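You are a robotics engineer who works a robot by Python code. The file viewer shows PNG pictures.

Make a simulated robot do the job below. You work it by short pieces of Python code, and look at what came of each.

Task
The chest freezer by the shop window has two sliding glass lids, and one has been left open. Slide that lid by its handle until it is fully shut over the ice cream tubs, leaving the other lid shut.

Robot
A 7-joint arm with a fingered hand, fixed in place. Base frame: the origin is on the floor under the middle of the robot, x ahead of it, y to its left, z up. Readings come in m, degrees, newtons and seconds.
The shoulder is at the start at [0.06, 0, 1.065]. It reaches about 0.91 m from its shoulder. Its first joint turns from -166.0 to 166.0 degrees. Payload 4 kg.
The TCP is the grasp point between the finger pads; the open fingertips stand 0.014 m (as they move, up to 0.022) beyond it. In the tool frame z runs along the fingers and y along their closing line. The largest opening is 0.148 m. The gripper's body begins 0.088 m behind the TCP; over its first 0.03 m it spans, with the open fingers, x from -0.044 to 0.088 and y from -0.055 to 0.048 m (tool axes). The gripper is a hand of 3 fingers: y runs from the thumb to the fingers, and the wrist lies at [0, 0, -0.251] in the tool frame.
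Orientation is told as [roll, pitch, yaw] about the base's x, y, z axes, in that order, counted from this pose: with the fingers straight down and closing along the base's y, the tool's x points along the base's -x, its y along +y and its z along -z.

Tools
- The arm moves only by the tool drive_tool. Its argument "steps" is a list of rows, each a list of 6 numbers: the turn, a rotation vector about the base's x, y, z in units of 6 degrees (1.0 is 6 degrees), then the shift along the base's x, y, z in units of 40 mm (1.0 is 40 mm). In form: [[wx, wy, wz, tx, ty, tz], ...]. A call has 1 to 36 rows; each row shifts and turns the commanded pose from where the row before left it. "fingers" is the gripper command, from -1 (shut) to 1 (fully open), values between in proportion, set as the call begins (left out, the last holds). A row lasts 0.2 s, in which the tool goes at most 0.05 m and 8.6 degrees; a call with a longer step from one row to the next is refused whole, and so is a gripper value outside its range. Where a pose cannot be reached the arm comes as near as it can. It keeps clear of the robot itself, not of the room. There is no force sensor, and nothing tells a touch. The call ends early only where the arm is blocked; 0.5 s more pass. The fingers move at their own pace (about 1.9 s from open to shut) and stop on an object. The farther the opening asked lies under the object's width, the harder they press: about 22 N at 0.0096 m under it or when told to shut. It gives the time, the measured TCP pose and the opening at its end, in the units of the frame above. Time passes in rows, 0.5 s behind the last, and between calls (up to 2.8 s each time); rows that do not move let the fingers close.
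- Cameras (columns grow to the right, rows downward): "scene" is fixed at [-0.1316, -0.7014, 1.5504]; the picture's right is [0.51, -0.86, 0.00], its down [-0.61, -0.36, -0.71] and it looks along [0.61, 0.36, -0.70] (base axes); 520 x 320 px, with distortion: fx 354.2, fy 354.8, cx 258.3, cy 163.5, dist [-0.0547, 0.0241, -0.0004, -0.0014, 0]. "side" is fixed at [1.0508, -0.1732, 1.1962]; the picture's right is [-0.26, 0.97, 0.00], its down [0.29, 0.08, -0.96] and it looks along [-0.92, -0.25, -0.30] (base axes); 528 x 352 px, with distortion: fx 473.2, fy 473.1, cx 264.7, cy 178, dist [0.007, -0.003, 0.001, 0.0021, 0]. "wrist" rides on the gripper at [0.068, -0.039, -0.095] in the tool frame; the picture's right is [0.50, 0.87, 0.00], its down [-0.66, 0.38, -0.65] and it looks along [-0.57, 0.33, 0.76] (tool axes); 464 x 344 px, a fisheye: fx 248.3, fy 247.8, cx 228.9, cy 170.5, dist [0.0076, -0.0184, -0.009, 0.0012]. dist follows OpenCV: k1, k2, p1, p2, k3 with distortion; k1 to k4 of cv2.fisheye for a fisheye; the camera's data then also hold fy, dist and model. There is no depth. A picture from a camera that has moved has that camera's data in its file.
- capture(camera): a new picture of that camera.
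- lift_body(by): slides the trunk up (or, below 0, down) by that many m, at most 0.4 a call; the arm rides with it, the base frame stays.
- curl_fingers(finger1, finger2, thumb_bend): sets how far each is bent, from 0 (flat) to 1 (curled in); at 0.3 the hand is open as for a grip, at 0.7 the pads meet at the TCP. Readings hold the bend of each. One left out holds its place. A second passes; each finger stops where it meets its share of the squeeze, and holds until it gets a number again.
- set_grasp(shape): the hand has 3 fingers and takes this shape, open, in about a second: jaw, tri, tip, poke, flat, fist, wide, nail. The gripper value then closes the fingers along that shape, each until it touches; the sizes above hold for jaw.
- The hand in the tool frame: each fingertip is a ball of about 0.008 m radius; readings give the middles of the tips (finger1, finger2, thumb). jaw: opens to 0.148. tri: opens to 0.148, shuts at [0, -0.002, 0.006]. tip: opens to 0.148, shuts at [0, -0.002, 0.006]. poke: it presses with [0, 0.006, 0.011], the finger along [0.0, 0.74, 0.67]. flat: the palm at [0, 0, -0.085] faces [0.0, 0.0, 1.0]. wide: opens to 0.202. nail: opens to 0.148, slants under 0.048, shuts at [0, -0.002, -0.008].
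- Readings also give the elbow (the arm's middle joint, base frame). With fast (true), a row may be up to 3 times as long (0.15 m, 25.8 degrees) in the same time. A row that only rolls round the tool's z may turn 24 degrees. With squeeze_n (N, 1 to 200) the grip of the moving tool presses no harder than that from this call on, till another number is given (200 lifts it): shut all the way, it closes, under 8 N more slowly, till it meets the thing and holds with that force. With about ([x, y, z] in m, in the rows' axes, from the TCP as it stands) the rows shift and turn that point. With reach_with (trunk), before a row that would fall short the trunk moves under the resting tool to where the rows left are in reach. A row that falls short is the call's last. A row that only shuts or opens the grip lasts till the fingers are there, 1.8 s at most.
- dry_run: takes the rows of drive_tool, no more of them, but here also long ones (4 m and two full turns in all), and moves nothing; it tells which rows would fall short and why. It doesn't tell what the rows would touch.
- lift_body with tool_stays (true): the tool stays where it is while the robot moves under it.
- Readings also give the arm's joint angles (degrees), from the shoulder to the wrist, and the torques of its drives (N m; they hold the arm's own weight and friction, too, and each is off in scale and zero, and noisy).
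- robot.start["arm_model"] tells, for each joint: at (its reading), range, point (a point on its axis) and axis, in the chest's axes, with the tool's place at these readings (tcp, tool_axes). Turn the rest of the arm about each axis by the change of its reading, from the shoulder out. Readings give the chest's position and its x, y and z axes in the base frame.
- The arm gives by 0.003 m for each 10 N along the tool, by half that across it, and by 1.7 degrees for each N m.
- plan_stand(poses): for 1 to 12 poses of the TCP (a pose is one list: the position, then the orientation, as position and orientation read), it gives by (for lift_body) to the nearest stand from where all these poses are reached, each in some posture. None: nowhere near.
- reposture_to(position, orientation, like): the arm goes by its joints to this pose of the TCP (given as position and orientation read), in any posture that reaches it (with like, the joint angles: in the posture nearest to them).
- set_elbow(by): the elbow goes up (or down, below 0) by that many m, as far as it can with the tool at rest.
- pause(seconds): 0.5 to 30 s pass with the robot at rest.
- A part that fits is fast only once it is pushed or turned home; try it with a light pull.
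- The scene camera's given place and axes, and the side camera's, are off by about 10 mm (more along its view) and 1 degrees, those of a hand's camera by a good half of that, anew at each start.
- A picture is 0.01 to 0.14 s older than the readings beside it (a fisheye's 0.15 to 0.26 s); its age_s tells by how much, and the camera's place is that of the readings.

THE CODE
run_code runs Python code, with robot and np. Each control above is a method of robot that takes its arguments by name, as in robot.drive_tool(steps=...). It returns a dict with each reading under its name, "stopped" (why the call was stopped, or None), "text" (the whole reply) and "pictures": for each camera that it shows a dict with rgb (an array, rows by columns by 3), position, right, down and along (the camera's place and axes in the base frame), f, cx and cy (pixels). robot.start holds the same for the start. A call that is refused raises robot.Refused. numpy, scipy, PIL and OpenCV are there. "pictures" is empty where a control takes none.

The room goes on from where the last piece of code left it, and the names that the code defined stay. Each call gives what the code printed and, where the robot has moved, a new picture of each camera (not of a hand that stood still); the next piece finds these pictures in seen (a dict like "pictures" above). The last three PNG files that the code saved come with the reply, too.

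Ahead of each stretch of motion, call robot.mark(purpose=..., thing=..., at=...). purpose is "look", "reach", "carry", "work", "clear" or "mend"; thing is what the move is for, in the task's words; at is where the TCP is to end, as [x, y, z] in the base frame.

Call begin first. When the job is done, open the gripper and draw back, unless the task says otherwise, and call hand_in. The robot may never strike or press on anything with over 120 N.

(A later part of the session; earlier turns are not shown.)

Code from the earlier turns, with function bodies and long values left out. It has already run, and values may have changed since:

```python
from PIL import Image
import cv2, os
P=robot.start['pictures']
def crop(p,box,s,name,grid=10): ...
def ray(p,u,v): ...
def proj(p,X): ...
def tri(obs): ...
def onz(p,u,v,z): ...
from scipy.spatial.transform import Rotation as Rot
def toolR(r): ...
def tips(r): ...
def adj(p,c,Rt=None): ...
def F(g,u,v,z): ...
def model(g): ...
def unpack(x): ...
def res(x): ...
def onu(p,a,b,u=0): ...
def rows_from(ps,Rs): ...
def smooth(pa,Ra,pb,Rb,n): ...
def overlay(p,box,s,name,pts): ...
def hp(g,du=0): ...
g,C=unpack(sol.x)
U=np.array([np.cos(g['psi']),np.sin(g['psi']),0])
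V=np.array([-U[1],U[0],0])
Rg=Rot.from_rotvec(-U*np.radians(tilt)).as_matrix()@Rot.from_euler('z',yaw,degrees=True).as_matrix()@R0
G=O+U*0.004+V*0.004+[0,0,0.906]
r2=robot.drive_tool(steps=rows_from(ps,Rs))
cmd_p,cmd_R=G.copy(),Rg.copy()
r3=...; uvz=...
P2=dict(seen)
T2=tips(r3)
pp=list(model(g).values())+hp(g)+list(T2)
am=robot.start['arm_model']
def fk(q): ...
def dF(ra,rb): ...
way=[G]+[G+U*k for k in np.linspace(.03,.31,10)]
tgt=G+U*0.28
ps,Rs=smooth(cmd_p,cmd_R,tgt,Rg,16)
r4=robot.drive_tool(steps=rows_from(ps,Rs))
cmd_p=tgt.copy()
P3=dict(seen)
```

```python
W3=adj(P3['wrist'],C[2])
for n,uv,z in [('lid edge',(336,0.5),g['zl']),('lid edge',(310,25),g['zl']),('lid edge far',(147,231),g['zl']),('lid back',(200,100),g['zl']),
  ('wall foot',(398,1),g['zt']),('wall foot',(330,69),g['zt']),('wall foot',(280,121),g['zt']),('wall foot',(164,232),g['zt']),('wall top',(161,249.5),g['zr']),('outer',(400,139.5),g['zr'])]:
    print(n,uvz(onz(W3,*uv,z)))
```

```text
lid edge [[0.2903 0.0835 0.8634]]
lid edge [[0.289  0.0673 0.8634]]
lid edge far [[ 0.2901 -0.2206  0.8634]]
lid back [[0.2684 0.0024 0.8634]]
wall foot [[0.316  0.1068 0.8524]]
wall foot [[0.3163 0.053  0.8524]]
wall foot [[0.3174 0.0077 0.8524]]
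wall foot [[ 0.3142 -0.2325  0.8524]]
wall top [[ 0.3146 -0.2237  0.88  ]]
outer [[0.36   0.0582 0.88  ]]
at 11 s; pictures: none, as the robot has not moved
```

```python
tgt=G+U*0.308
robot.mark(purpose="work",thing="slide the open freezer lid shut by its handle",at=[float(a) for a in tgt])
d=np.array([.005,.008,.007,.005,.003])
r5=robot.drive_tool(steps=[[0,0,0]+[float(a) for a in U*k/.04] for k in d]);cmd_p=tgt.copy()
print(r5['text']);print(uvz(tips(r5)),uvz(r5['position']),uvz(cmd_p));print(dF(r4,r5))
```

```text
clock: 12.3
position: [0.6138, -0.3357, 0.9032]
orientation: [-0.2, -13.9, -45.5]
finger_gap: 0.0122
shape: jaw
bend: [0.71, 0.72, 0.66]
fingertips: [[0.007, 0.0029, 0.0029], [-0.004, 0.004, 0.0019], [0.0, -0.0154, 0.0057]]
joint angles: [-124.8, -61.2, -126.0, 65.4, -57.4, 64.3, -46.5]
joint torques: [-7.54, 32.7, 17.8, -9.96, 0.45, -3.74, -0.08]
elbow: [0.2578, -0.2338, 1.2092]
joints allow a turn about the tool's z of: [220.0, -130.0]
trunk travel left (down, up): [-0.5, 0.09]
chest position: [0.0006, -0.0003, 1.0647]
chest axes: [[1.0, -0.0009, 0.0001], [0.0009, 1.0, 0.0009], [-0.0001, -0.0009, 1.0]]
[[ 0.3128  0.0098  0.8987]
 [ 0.3138 -0.0007  0.9023]
 [ 0.2944  0.0025  0.8977]] [[0.3098 0.0037 0.9032]] [[0.312 0.004 0.906]]
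[11.4973 -4.0631  1.669 ]
at 12 s; pictures: scene, wrist, side
```

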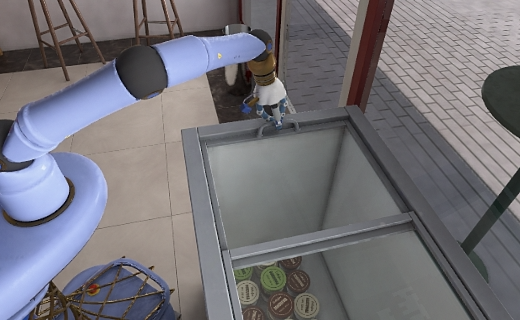

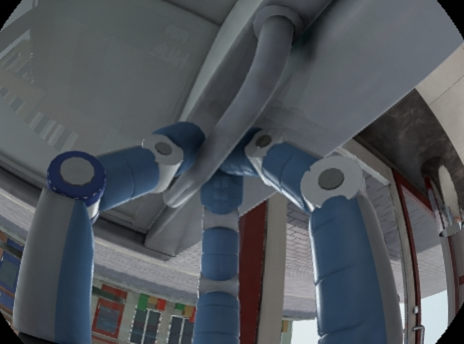

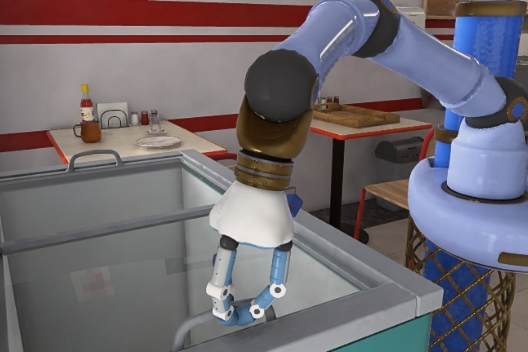

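```python
P4=dict(seen)
def bright(p,k=1.7):
    q=dict(p);q['rgb']=np.clip(p['rgb'].astype(float)*k,0,255).astype(np.uint8);return q
crop(bright(P4['wrist']),(120,0,420,280),4,'a.png')
crop(P4['side'],(150,255,400,352),6,'b.png')
crop(P4['scene'],(190,100,430,280),6,'c.png')
```

```text
at 12 s; pictures: a.png, b.png, c.png
```

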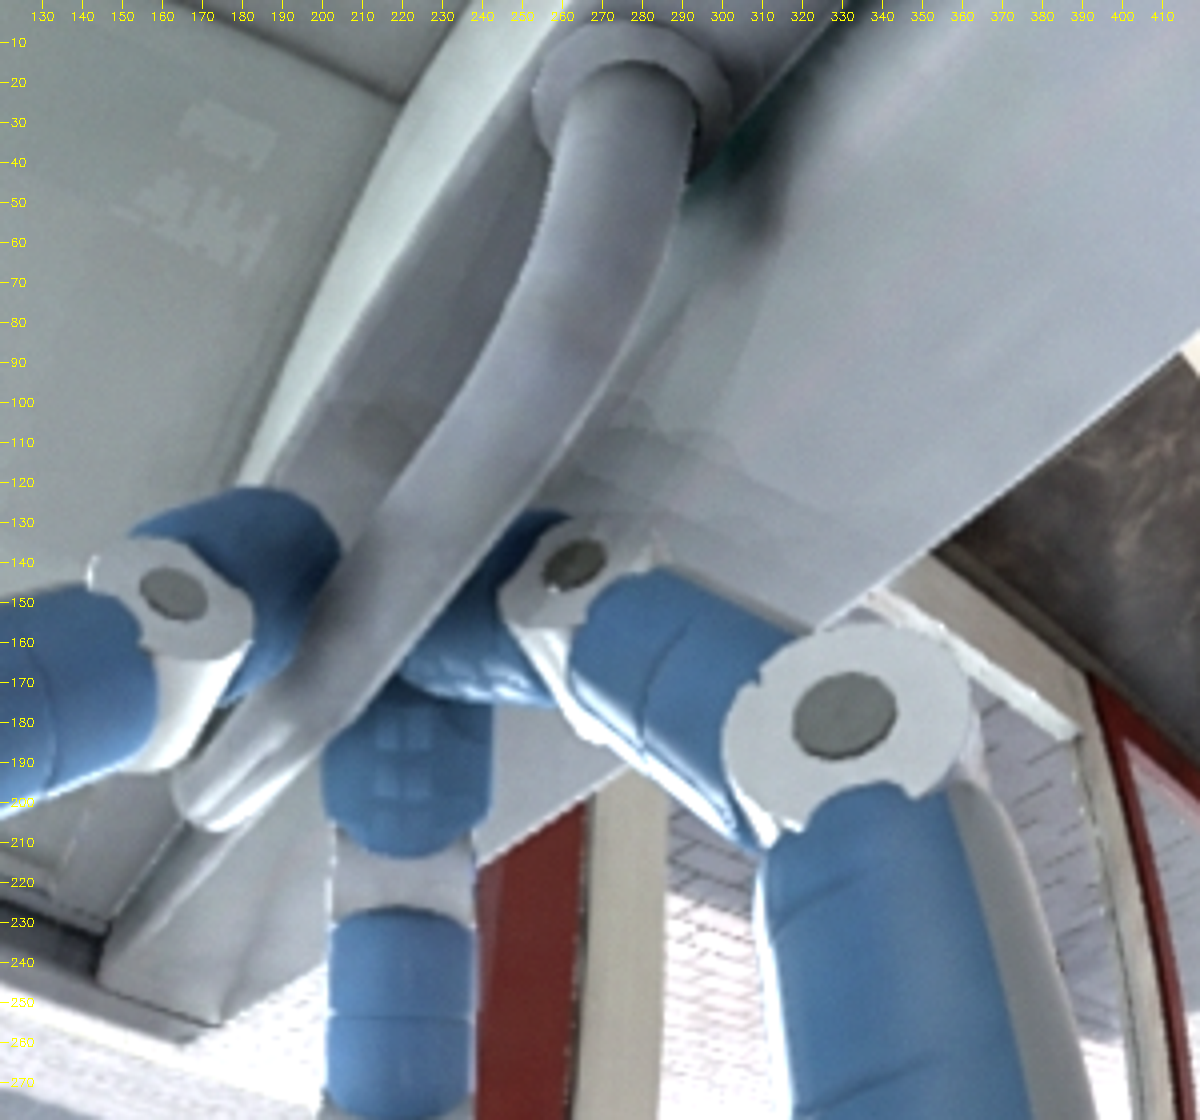

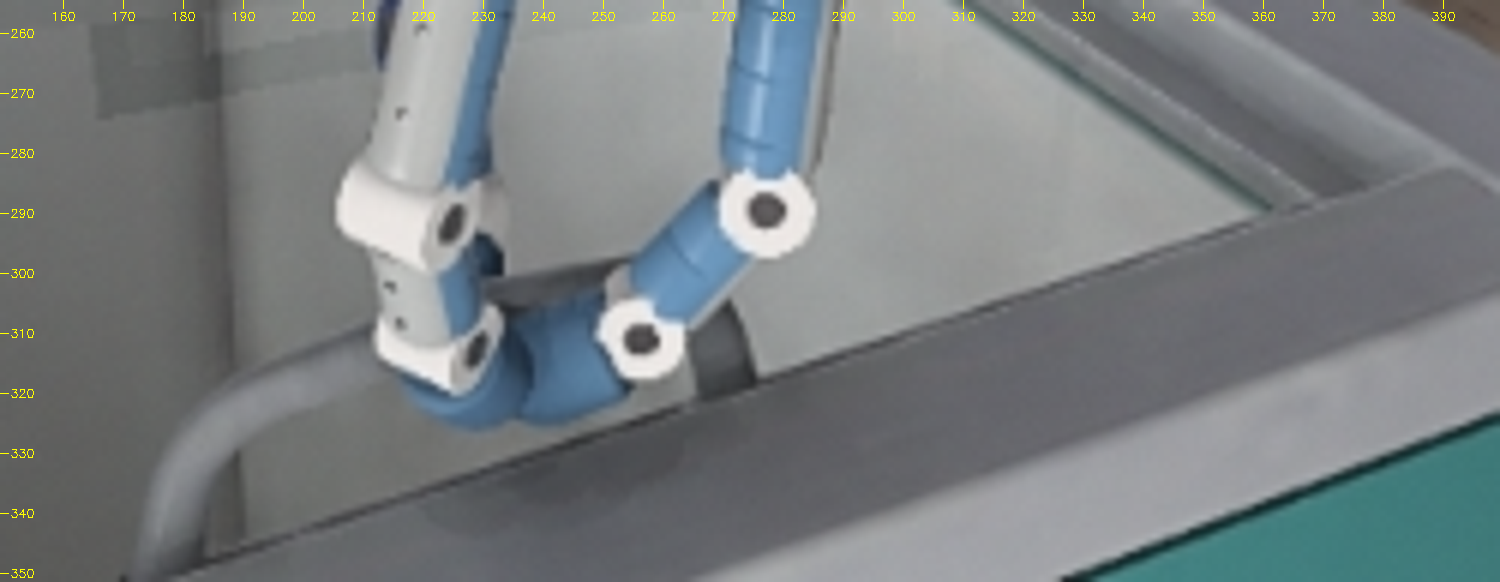

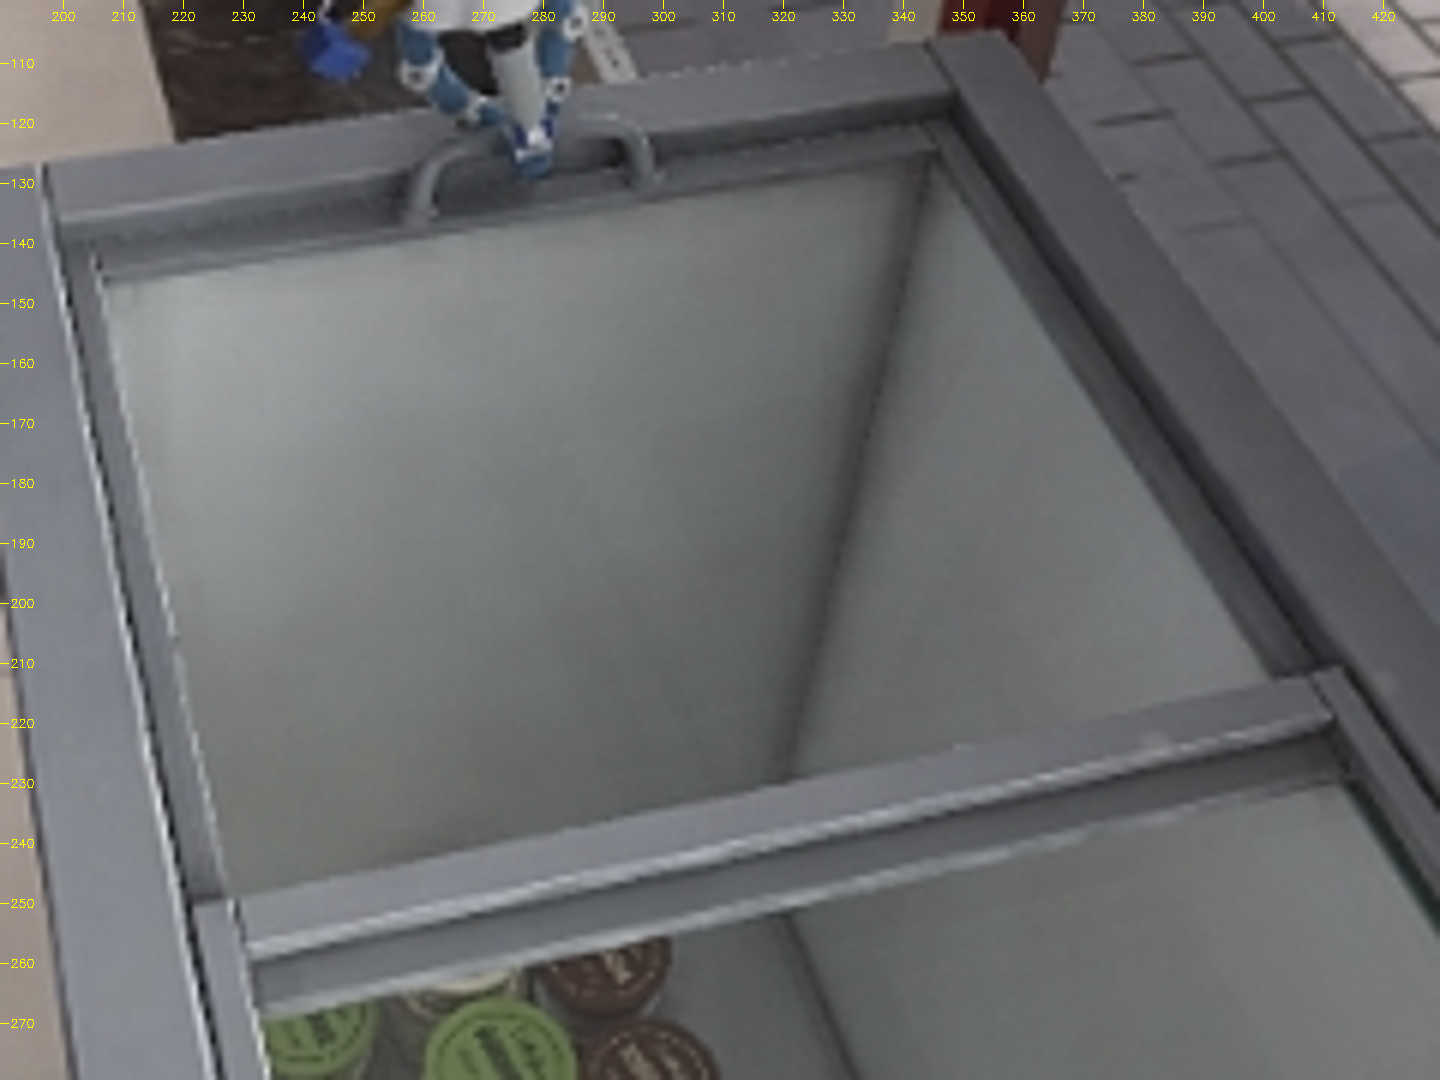

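```python
W4=adj(P4['wrist'],C[2])
for n,uv,z in [('lid edge',(329,1),g['zl']),('lid edge',(305,26),g['zl']),('lid edge far',(146,230.5),g['zl']),('wall top',(144,245),g['zr']),('outer',(400,98),g['zr']),('outer',(350,138),g['zr'])]:
    print(n,uvz(onz(W4,*uv,z)))
c=[robot.capture(camera='wrist') for i in range(4)]
print(c[0].keys())
avg=dict(c[0]['pictures']['wrist']);avg['rgb']=np.mean([k['pictures']['wrist']['rgb'] for k in c],0)
crop(bright(avg,2.0),(120,190,200,270),12,'a.png')
crop(bright(avg,2.0),(260,0,370,90),10,'b.png')
```

```text
lid edge [[0.3142 0.082  0.8634]]
lid edge [[0.3135 0.0662 0.8634]]
lid edge far [[ 0.3136 -0.2192  0.8634]]
wall top [[ 0.3175 -0.2291  0.88  ]]
outer [[0.3626 0.0737 0.88  ]]
outer [[0.3629 0.0405 0.88  ]]
dict_keys(['stopped', 'text', 'taken', 'pictures'])
at 12 s; pictures: a.png, b.png
```

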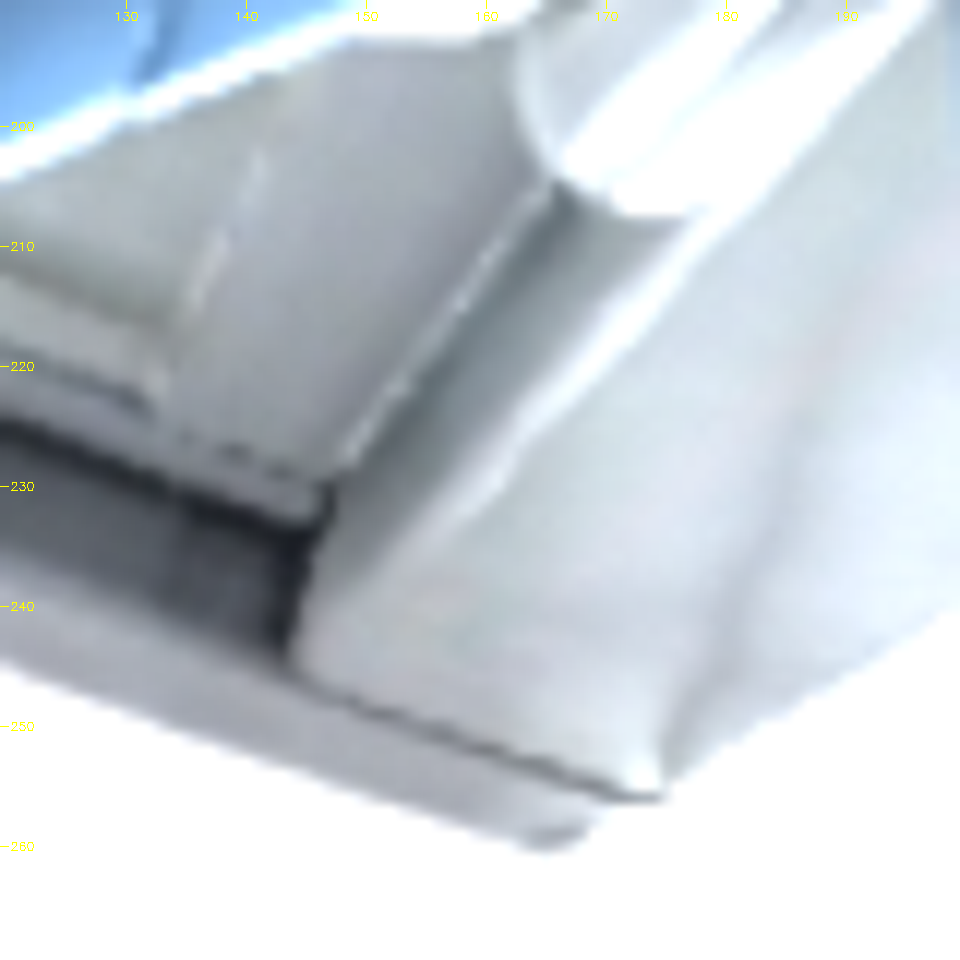

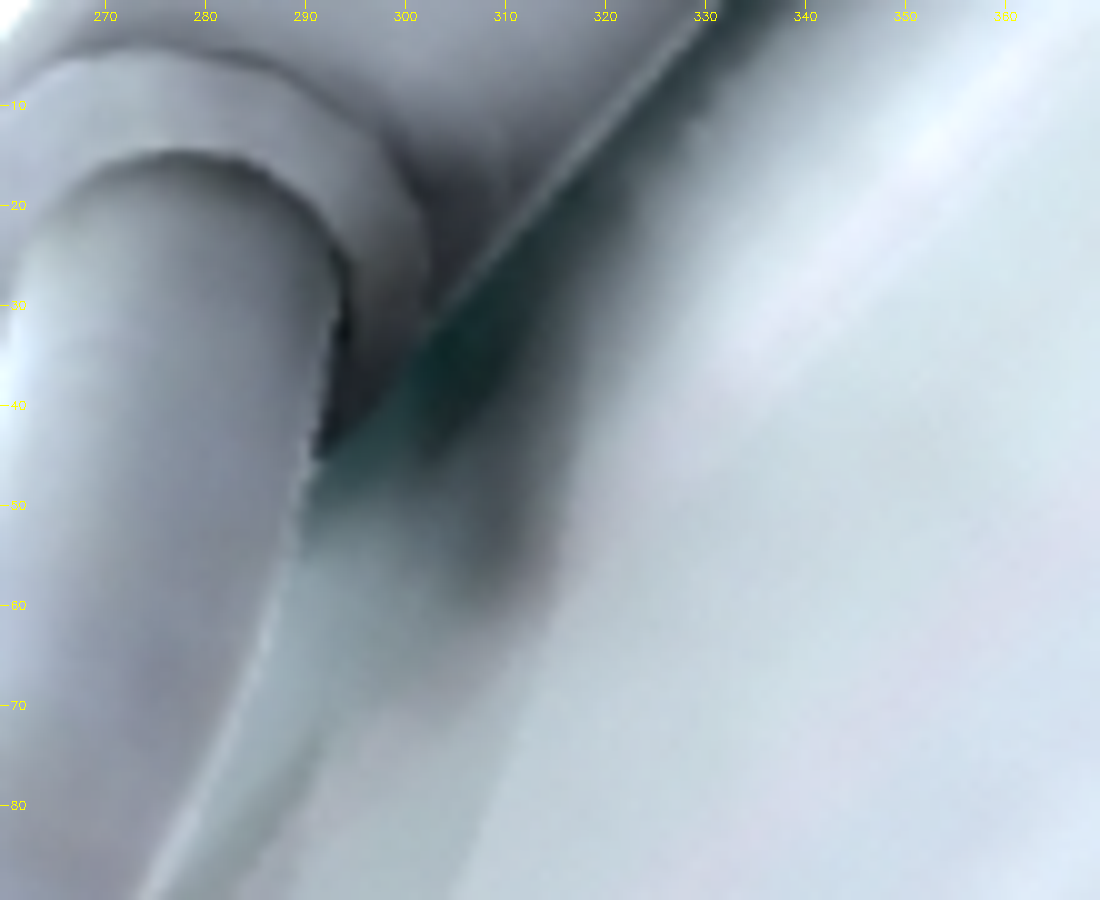

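```python
tgt=G+U*0.312
robot.mark(purpose="work",thing="press the freezer lid fully shut",at=[float(a) for a in tgt])
r6=robot.drive_tool(steps=[[0,0,0]+[float(a) for a in U*.002/.04]]*2);cmd_p=tgt.copy()
print(r6['text']);print(uvz(tips(r6)),uvz(r6['position']),uvz(cmd_p));print(dF(r4,r6))
c=robot.capture(camera='wrist')['pictures']['wrist']
crop(bright(c,2.0),(120,190,200,270),12,'a.png')
crop(bright(c,2.0),(260,0,370,90),10,'b.png')
```

```text
clock: 12.8
position: [0.614, -0.3351, 0.9017]
orientation: [-0.3, -14.0, -45.5]
finger_gap: 0.0117
shape: jaw
bend: [0.71, 0.72, 0.66]
fingertips: [[0.0067, 0.0015, 0.003], [-0.0042, 0.0034, 0.0021], [0.0, -0.0154, 0.0057]]
joint angles: [-124.8, -61.1, -126.0, 65.6, -57.5, 64.2, -46.2]
joint torques: [-11.15, 31.7, 20.02, -7.8, 1.81, -3.73, -0.07]
elbow: [0.2581, -0.2337, 1.2101]
joints allow a turn about the tool's z of: [220.0, -130.0]
trunk travel left (down, up): [-0.5, 0.09]
chest position: [0.0006, -0.0007, 1.0647]
chest axes: [[1.0, -0.0007, 0.0002], [0.0007, 1.0, 0.0013], [-0.0002, -0.0013, 1.0]]
[[ 0.3119  0.0097  0.8972]
 [ 0.3137 -0.0006  0.9007]
 [ 0.295   0.0028  0.8962]] [[0.3104 0.004  0.9017]] [[0.316 0.004 0.906]]
[16.1336  0.3271  1.395 ]
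at 13 s; pictures: scene, wrist, side, a.png, b.png
```

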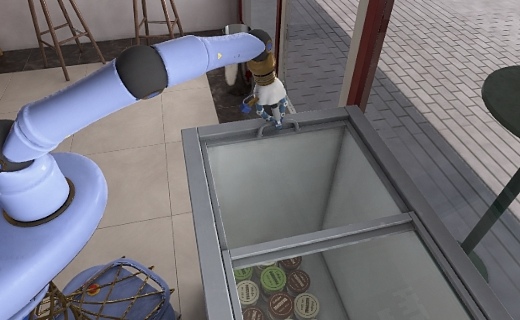

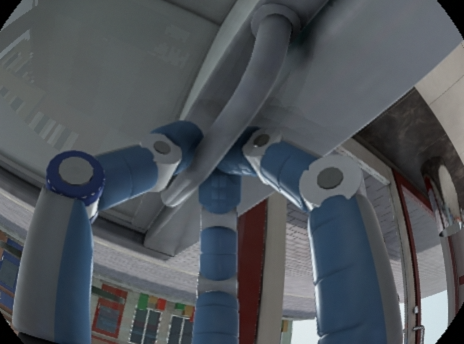

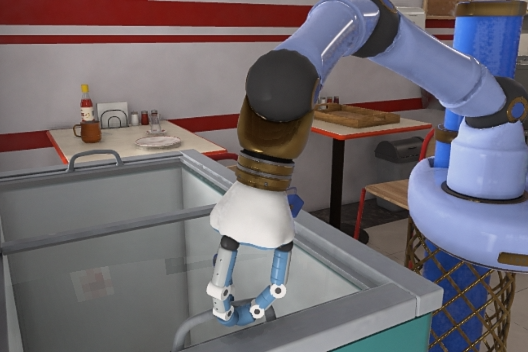

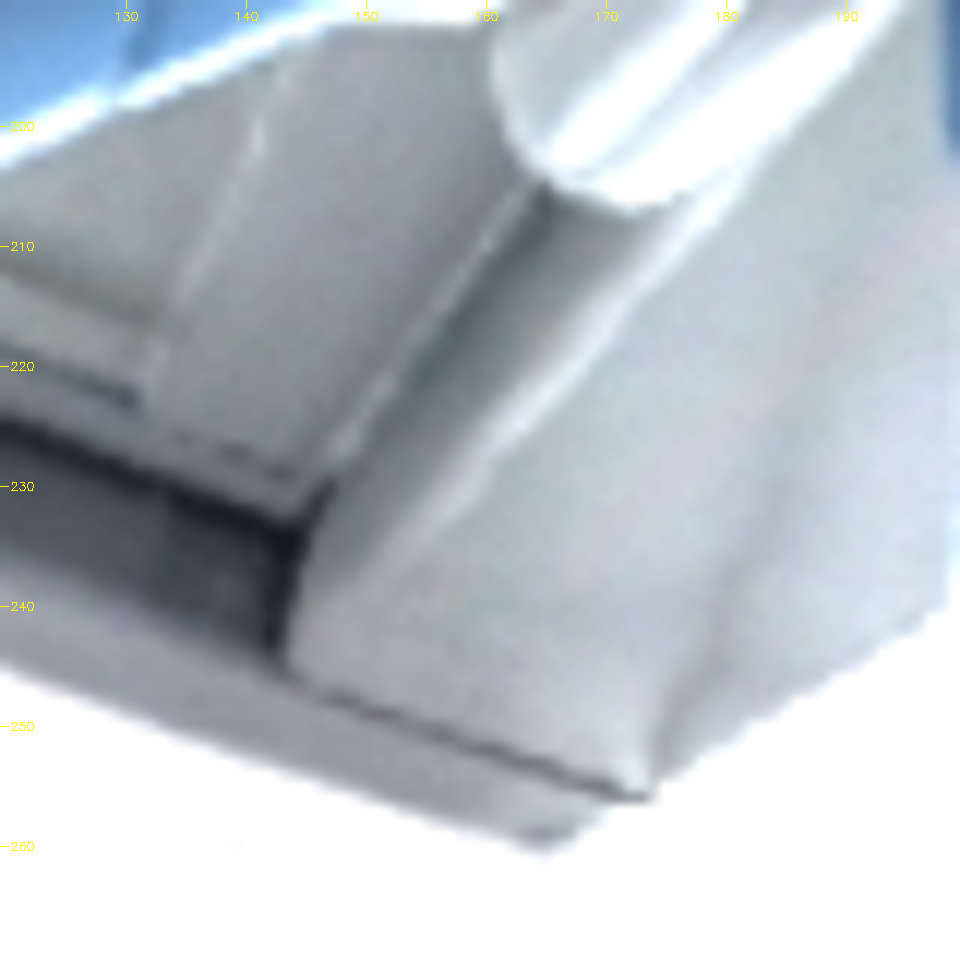

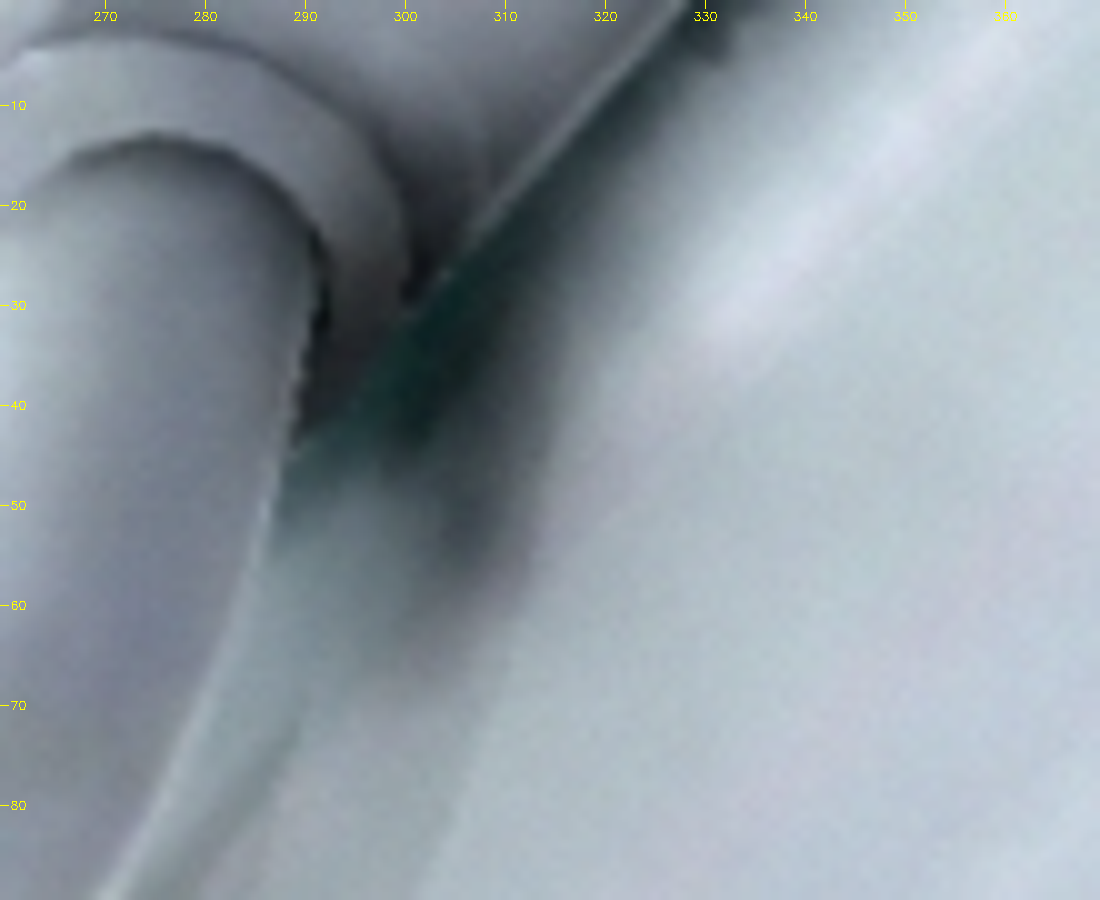

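```python
rel=cmd_p-U*0.005+[0,0,0.003]
end=rel+V*0.07+[0,0,0.14]
robot.mark(purpose="clear",thing="handle of the shut freezer lid",at=[float(a) for a in end])
ps=[cmd_p,cmd_p-U*.002,cmd_p-U*.004+[0,0,.001],rel,rel]
r7=robot.drive_tool(steps=rows_from(ps,[Rg]*5),fingers=-0.27);cmd_p=rel.copy()
print(r7['text']);print(uvz(tips(r7)))
if r7['finger_gap']>0.048 and r7['stopped'] is None:
    s=np.array([0,.07,.2,.38,.57,.74,.87,.96,1.0])
    ps=[rel+np.array([0,0,.14])*k+V*0.07*(0.45*k+0.55*k*k) for k in s]
    r8=robot.drive_tool(steps=rows_from(ps,[Rg]*len(ps)),fingers=1.0);cmd_p=ps[-1]
    print(r8['text'])
```

```text
clock: 14.0
position: [0.6141, -0.3347, 0.908]
orientation: [0.0, -14.0, -45.2]
finger_gap: 0.0521
shape: jaw
bend: [0.59, 0.59, 0.54]
fingertips: [[0.0263, 0.014, 0.0058], [-0.0247, 0.015, 0.0067], [0.0004, -0.036, 0.0041]]
joint angles: [-124.6, -60.7, -125.5, 65.4, -57.1, 64.7, -46.7]
joint torques: [-0.16, 24.63, 6.74, -5.69, -0.29, -0.13, 0.01]
elbow: [0.2585, -0.2323, 1.2105]
joints allow a turn about the tool's z of: [220.0, -130.0]
trunk travel left (down, up): [-0.5, 0.09]
chest position: [-0.0005, -0.0012, 1.0657]
chest axes: [[1.0, 0.0004, -0.0001], [-0.0004, 1.0, 0.0001], [0.0001, -0.0001, 1.0]]
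[[ 0.3248  0.0283  0.896 ]
 [ 0.3257 -0.0214  0.9075]
 [ 0.2747  0.0037  0.9039]]
clock: 16.1
position: [0.5662, -0.2846, 1.0484]
orientation: [-0.1, -14.0, -45.1]
finger_gap: 0.1474
shape: jaw
bend: [0.3, 0.3, 0.3]
fingertips: [[0.0712, 0.0408, 0.0058], [-0.0702, 0.0404, 0.006], [0.0005, -0.082, 0.006]]
joint angles: [-117.1, -43.5, -116.7, 74.7, -48.0, 73.7, -45.7]
joint torques: [0.34, 19.73, 6.8, -6.44, -0.13, -0.05, -0.03]
elbow: [0.1998, -0.2054, 1.2981]
joints allow a turn about the tool's z of: [230.0, -130.0]
trunk travel left (down, up): [-0.5, 0.09]
chest position: [-0.0005, -0.0013, 1.0662]
chest axes: [[1.0, 0.0, -0.0002], [0.0, 1.0, 0.0001], [0.0002, -0.0001, 1.0]]
at 16 s; pictures: scene, wrist, side
```

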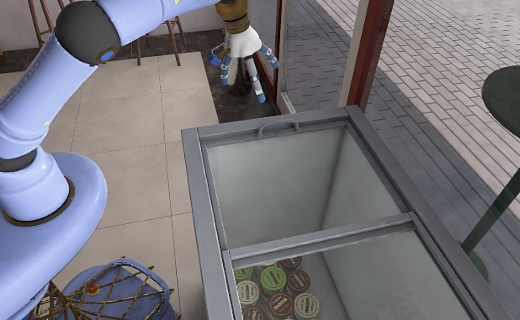

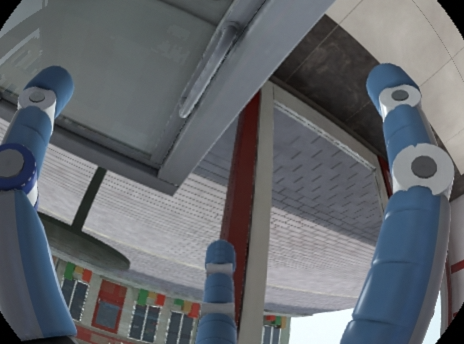

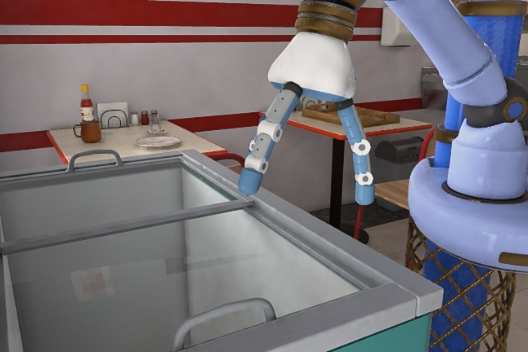

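```python
P5=dict(seen)
def pair(ps,box,s,name):
    ims=[np.array(Image.fromarray(p['rgb']).crop(box).resize(((box[2]-box[0])*s,(box[3]-box[1])*s),Image.BICUBIC)) for p in ps]
    Image.fromarray(np.vstack(ims)).save(name)
pair([P4['scene'],P5['scene']],(190,105,430,280),4,'a.png')
pair([P['side'],P5['side']],(40,140,280,225),6,'b.png')
pair([P4['side'],P5['side']],(160,275,400,352),6,'c.png')
def shift(a,b,box):
    f=lambda p:cv2.cvtColor(p['rgb'][box[1]:box[3],box[0]:box[2]],cv2.COLOR_RGB2GRAY).astype(np.float32)
    return cv2.findTransformECC(f(a),f(b),np.eye(2,3,dtype=np.float32),cv2.MOTION_TRANSLATION)[1][:,2]
print('shut lid handle, px',shift(P4['side'],P5['side'],(170,315,200,342)))
print('other handle, px',shift(P['side'],P5['side'],(62,145,128,172)))
```

```text
shut lid handle, px [-0.0806  0.033 ]
other handle, px [-0.0151  0.0091]
at 16 s; pictures: a.png, b.png, c.png
```

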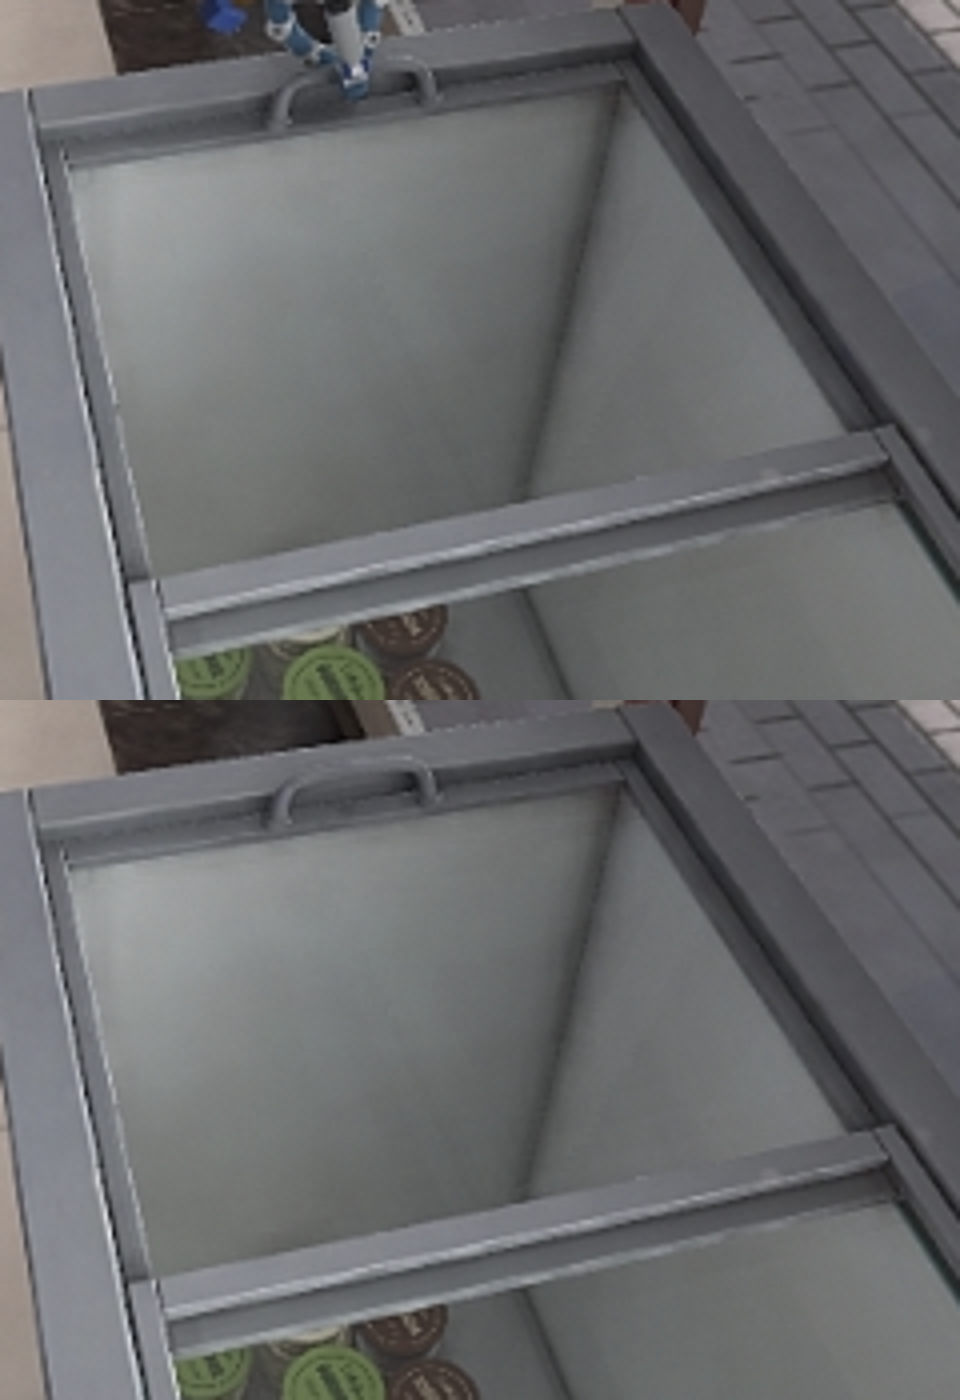

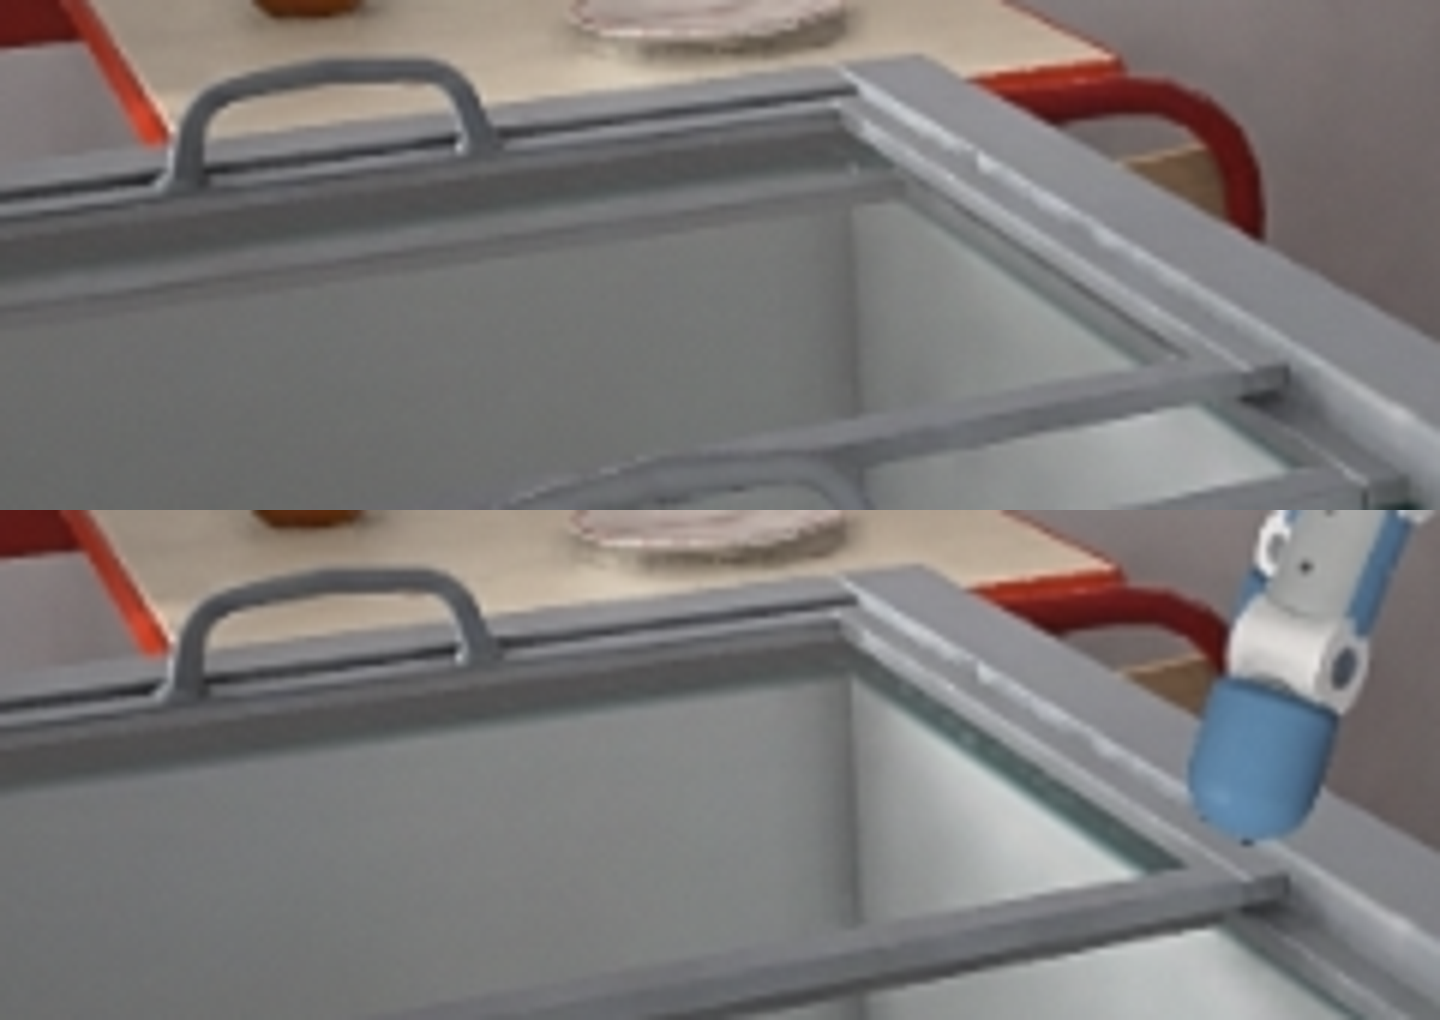

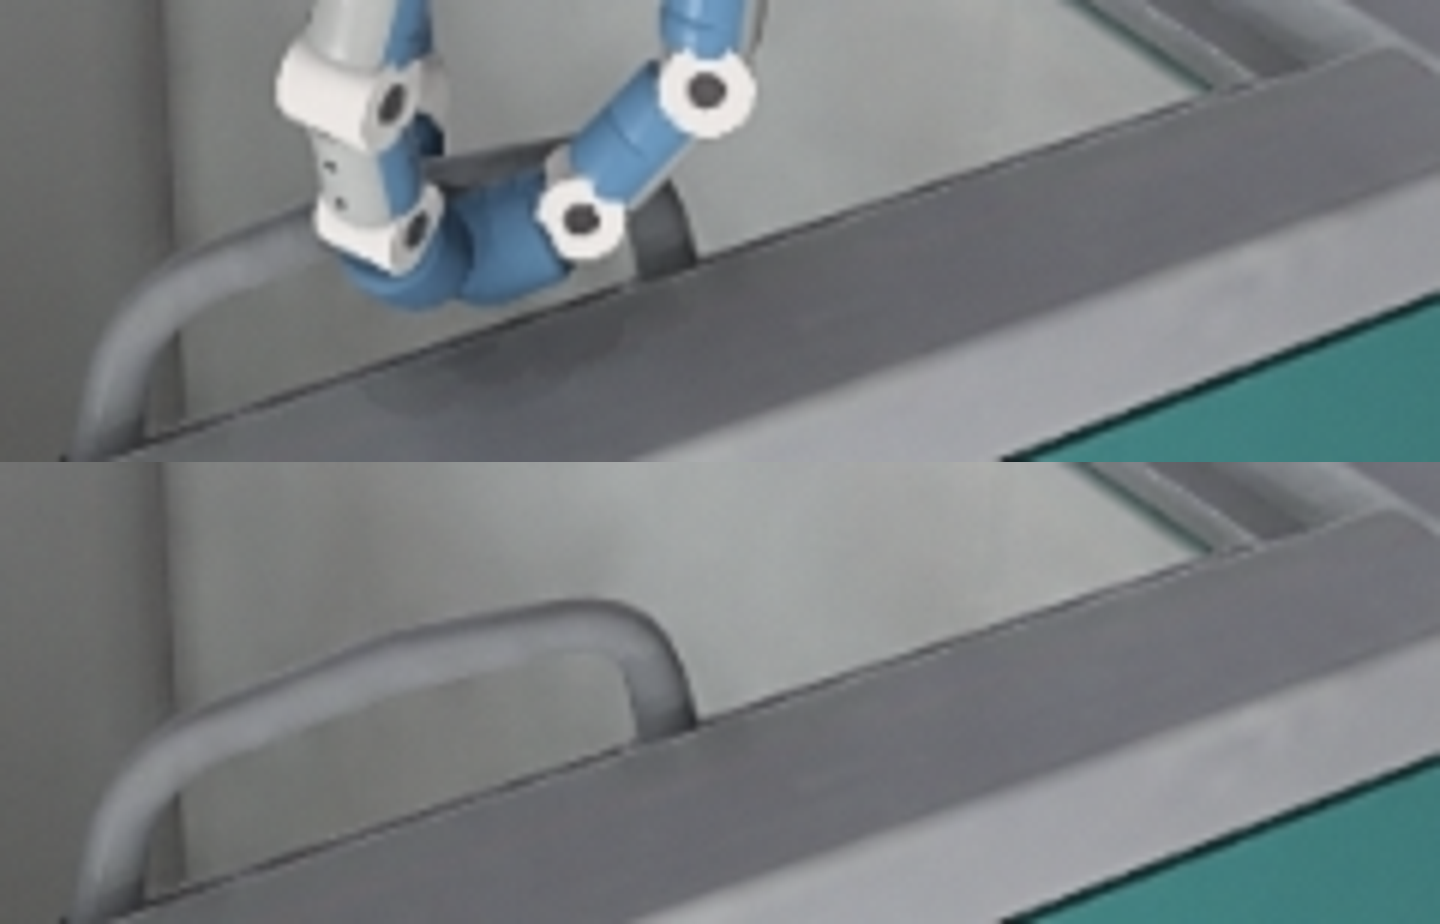

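Request:
hand_in()

```text
Handed in.
```

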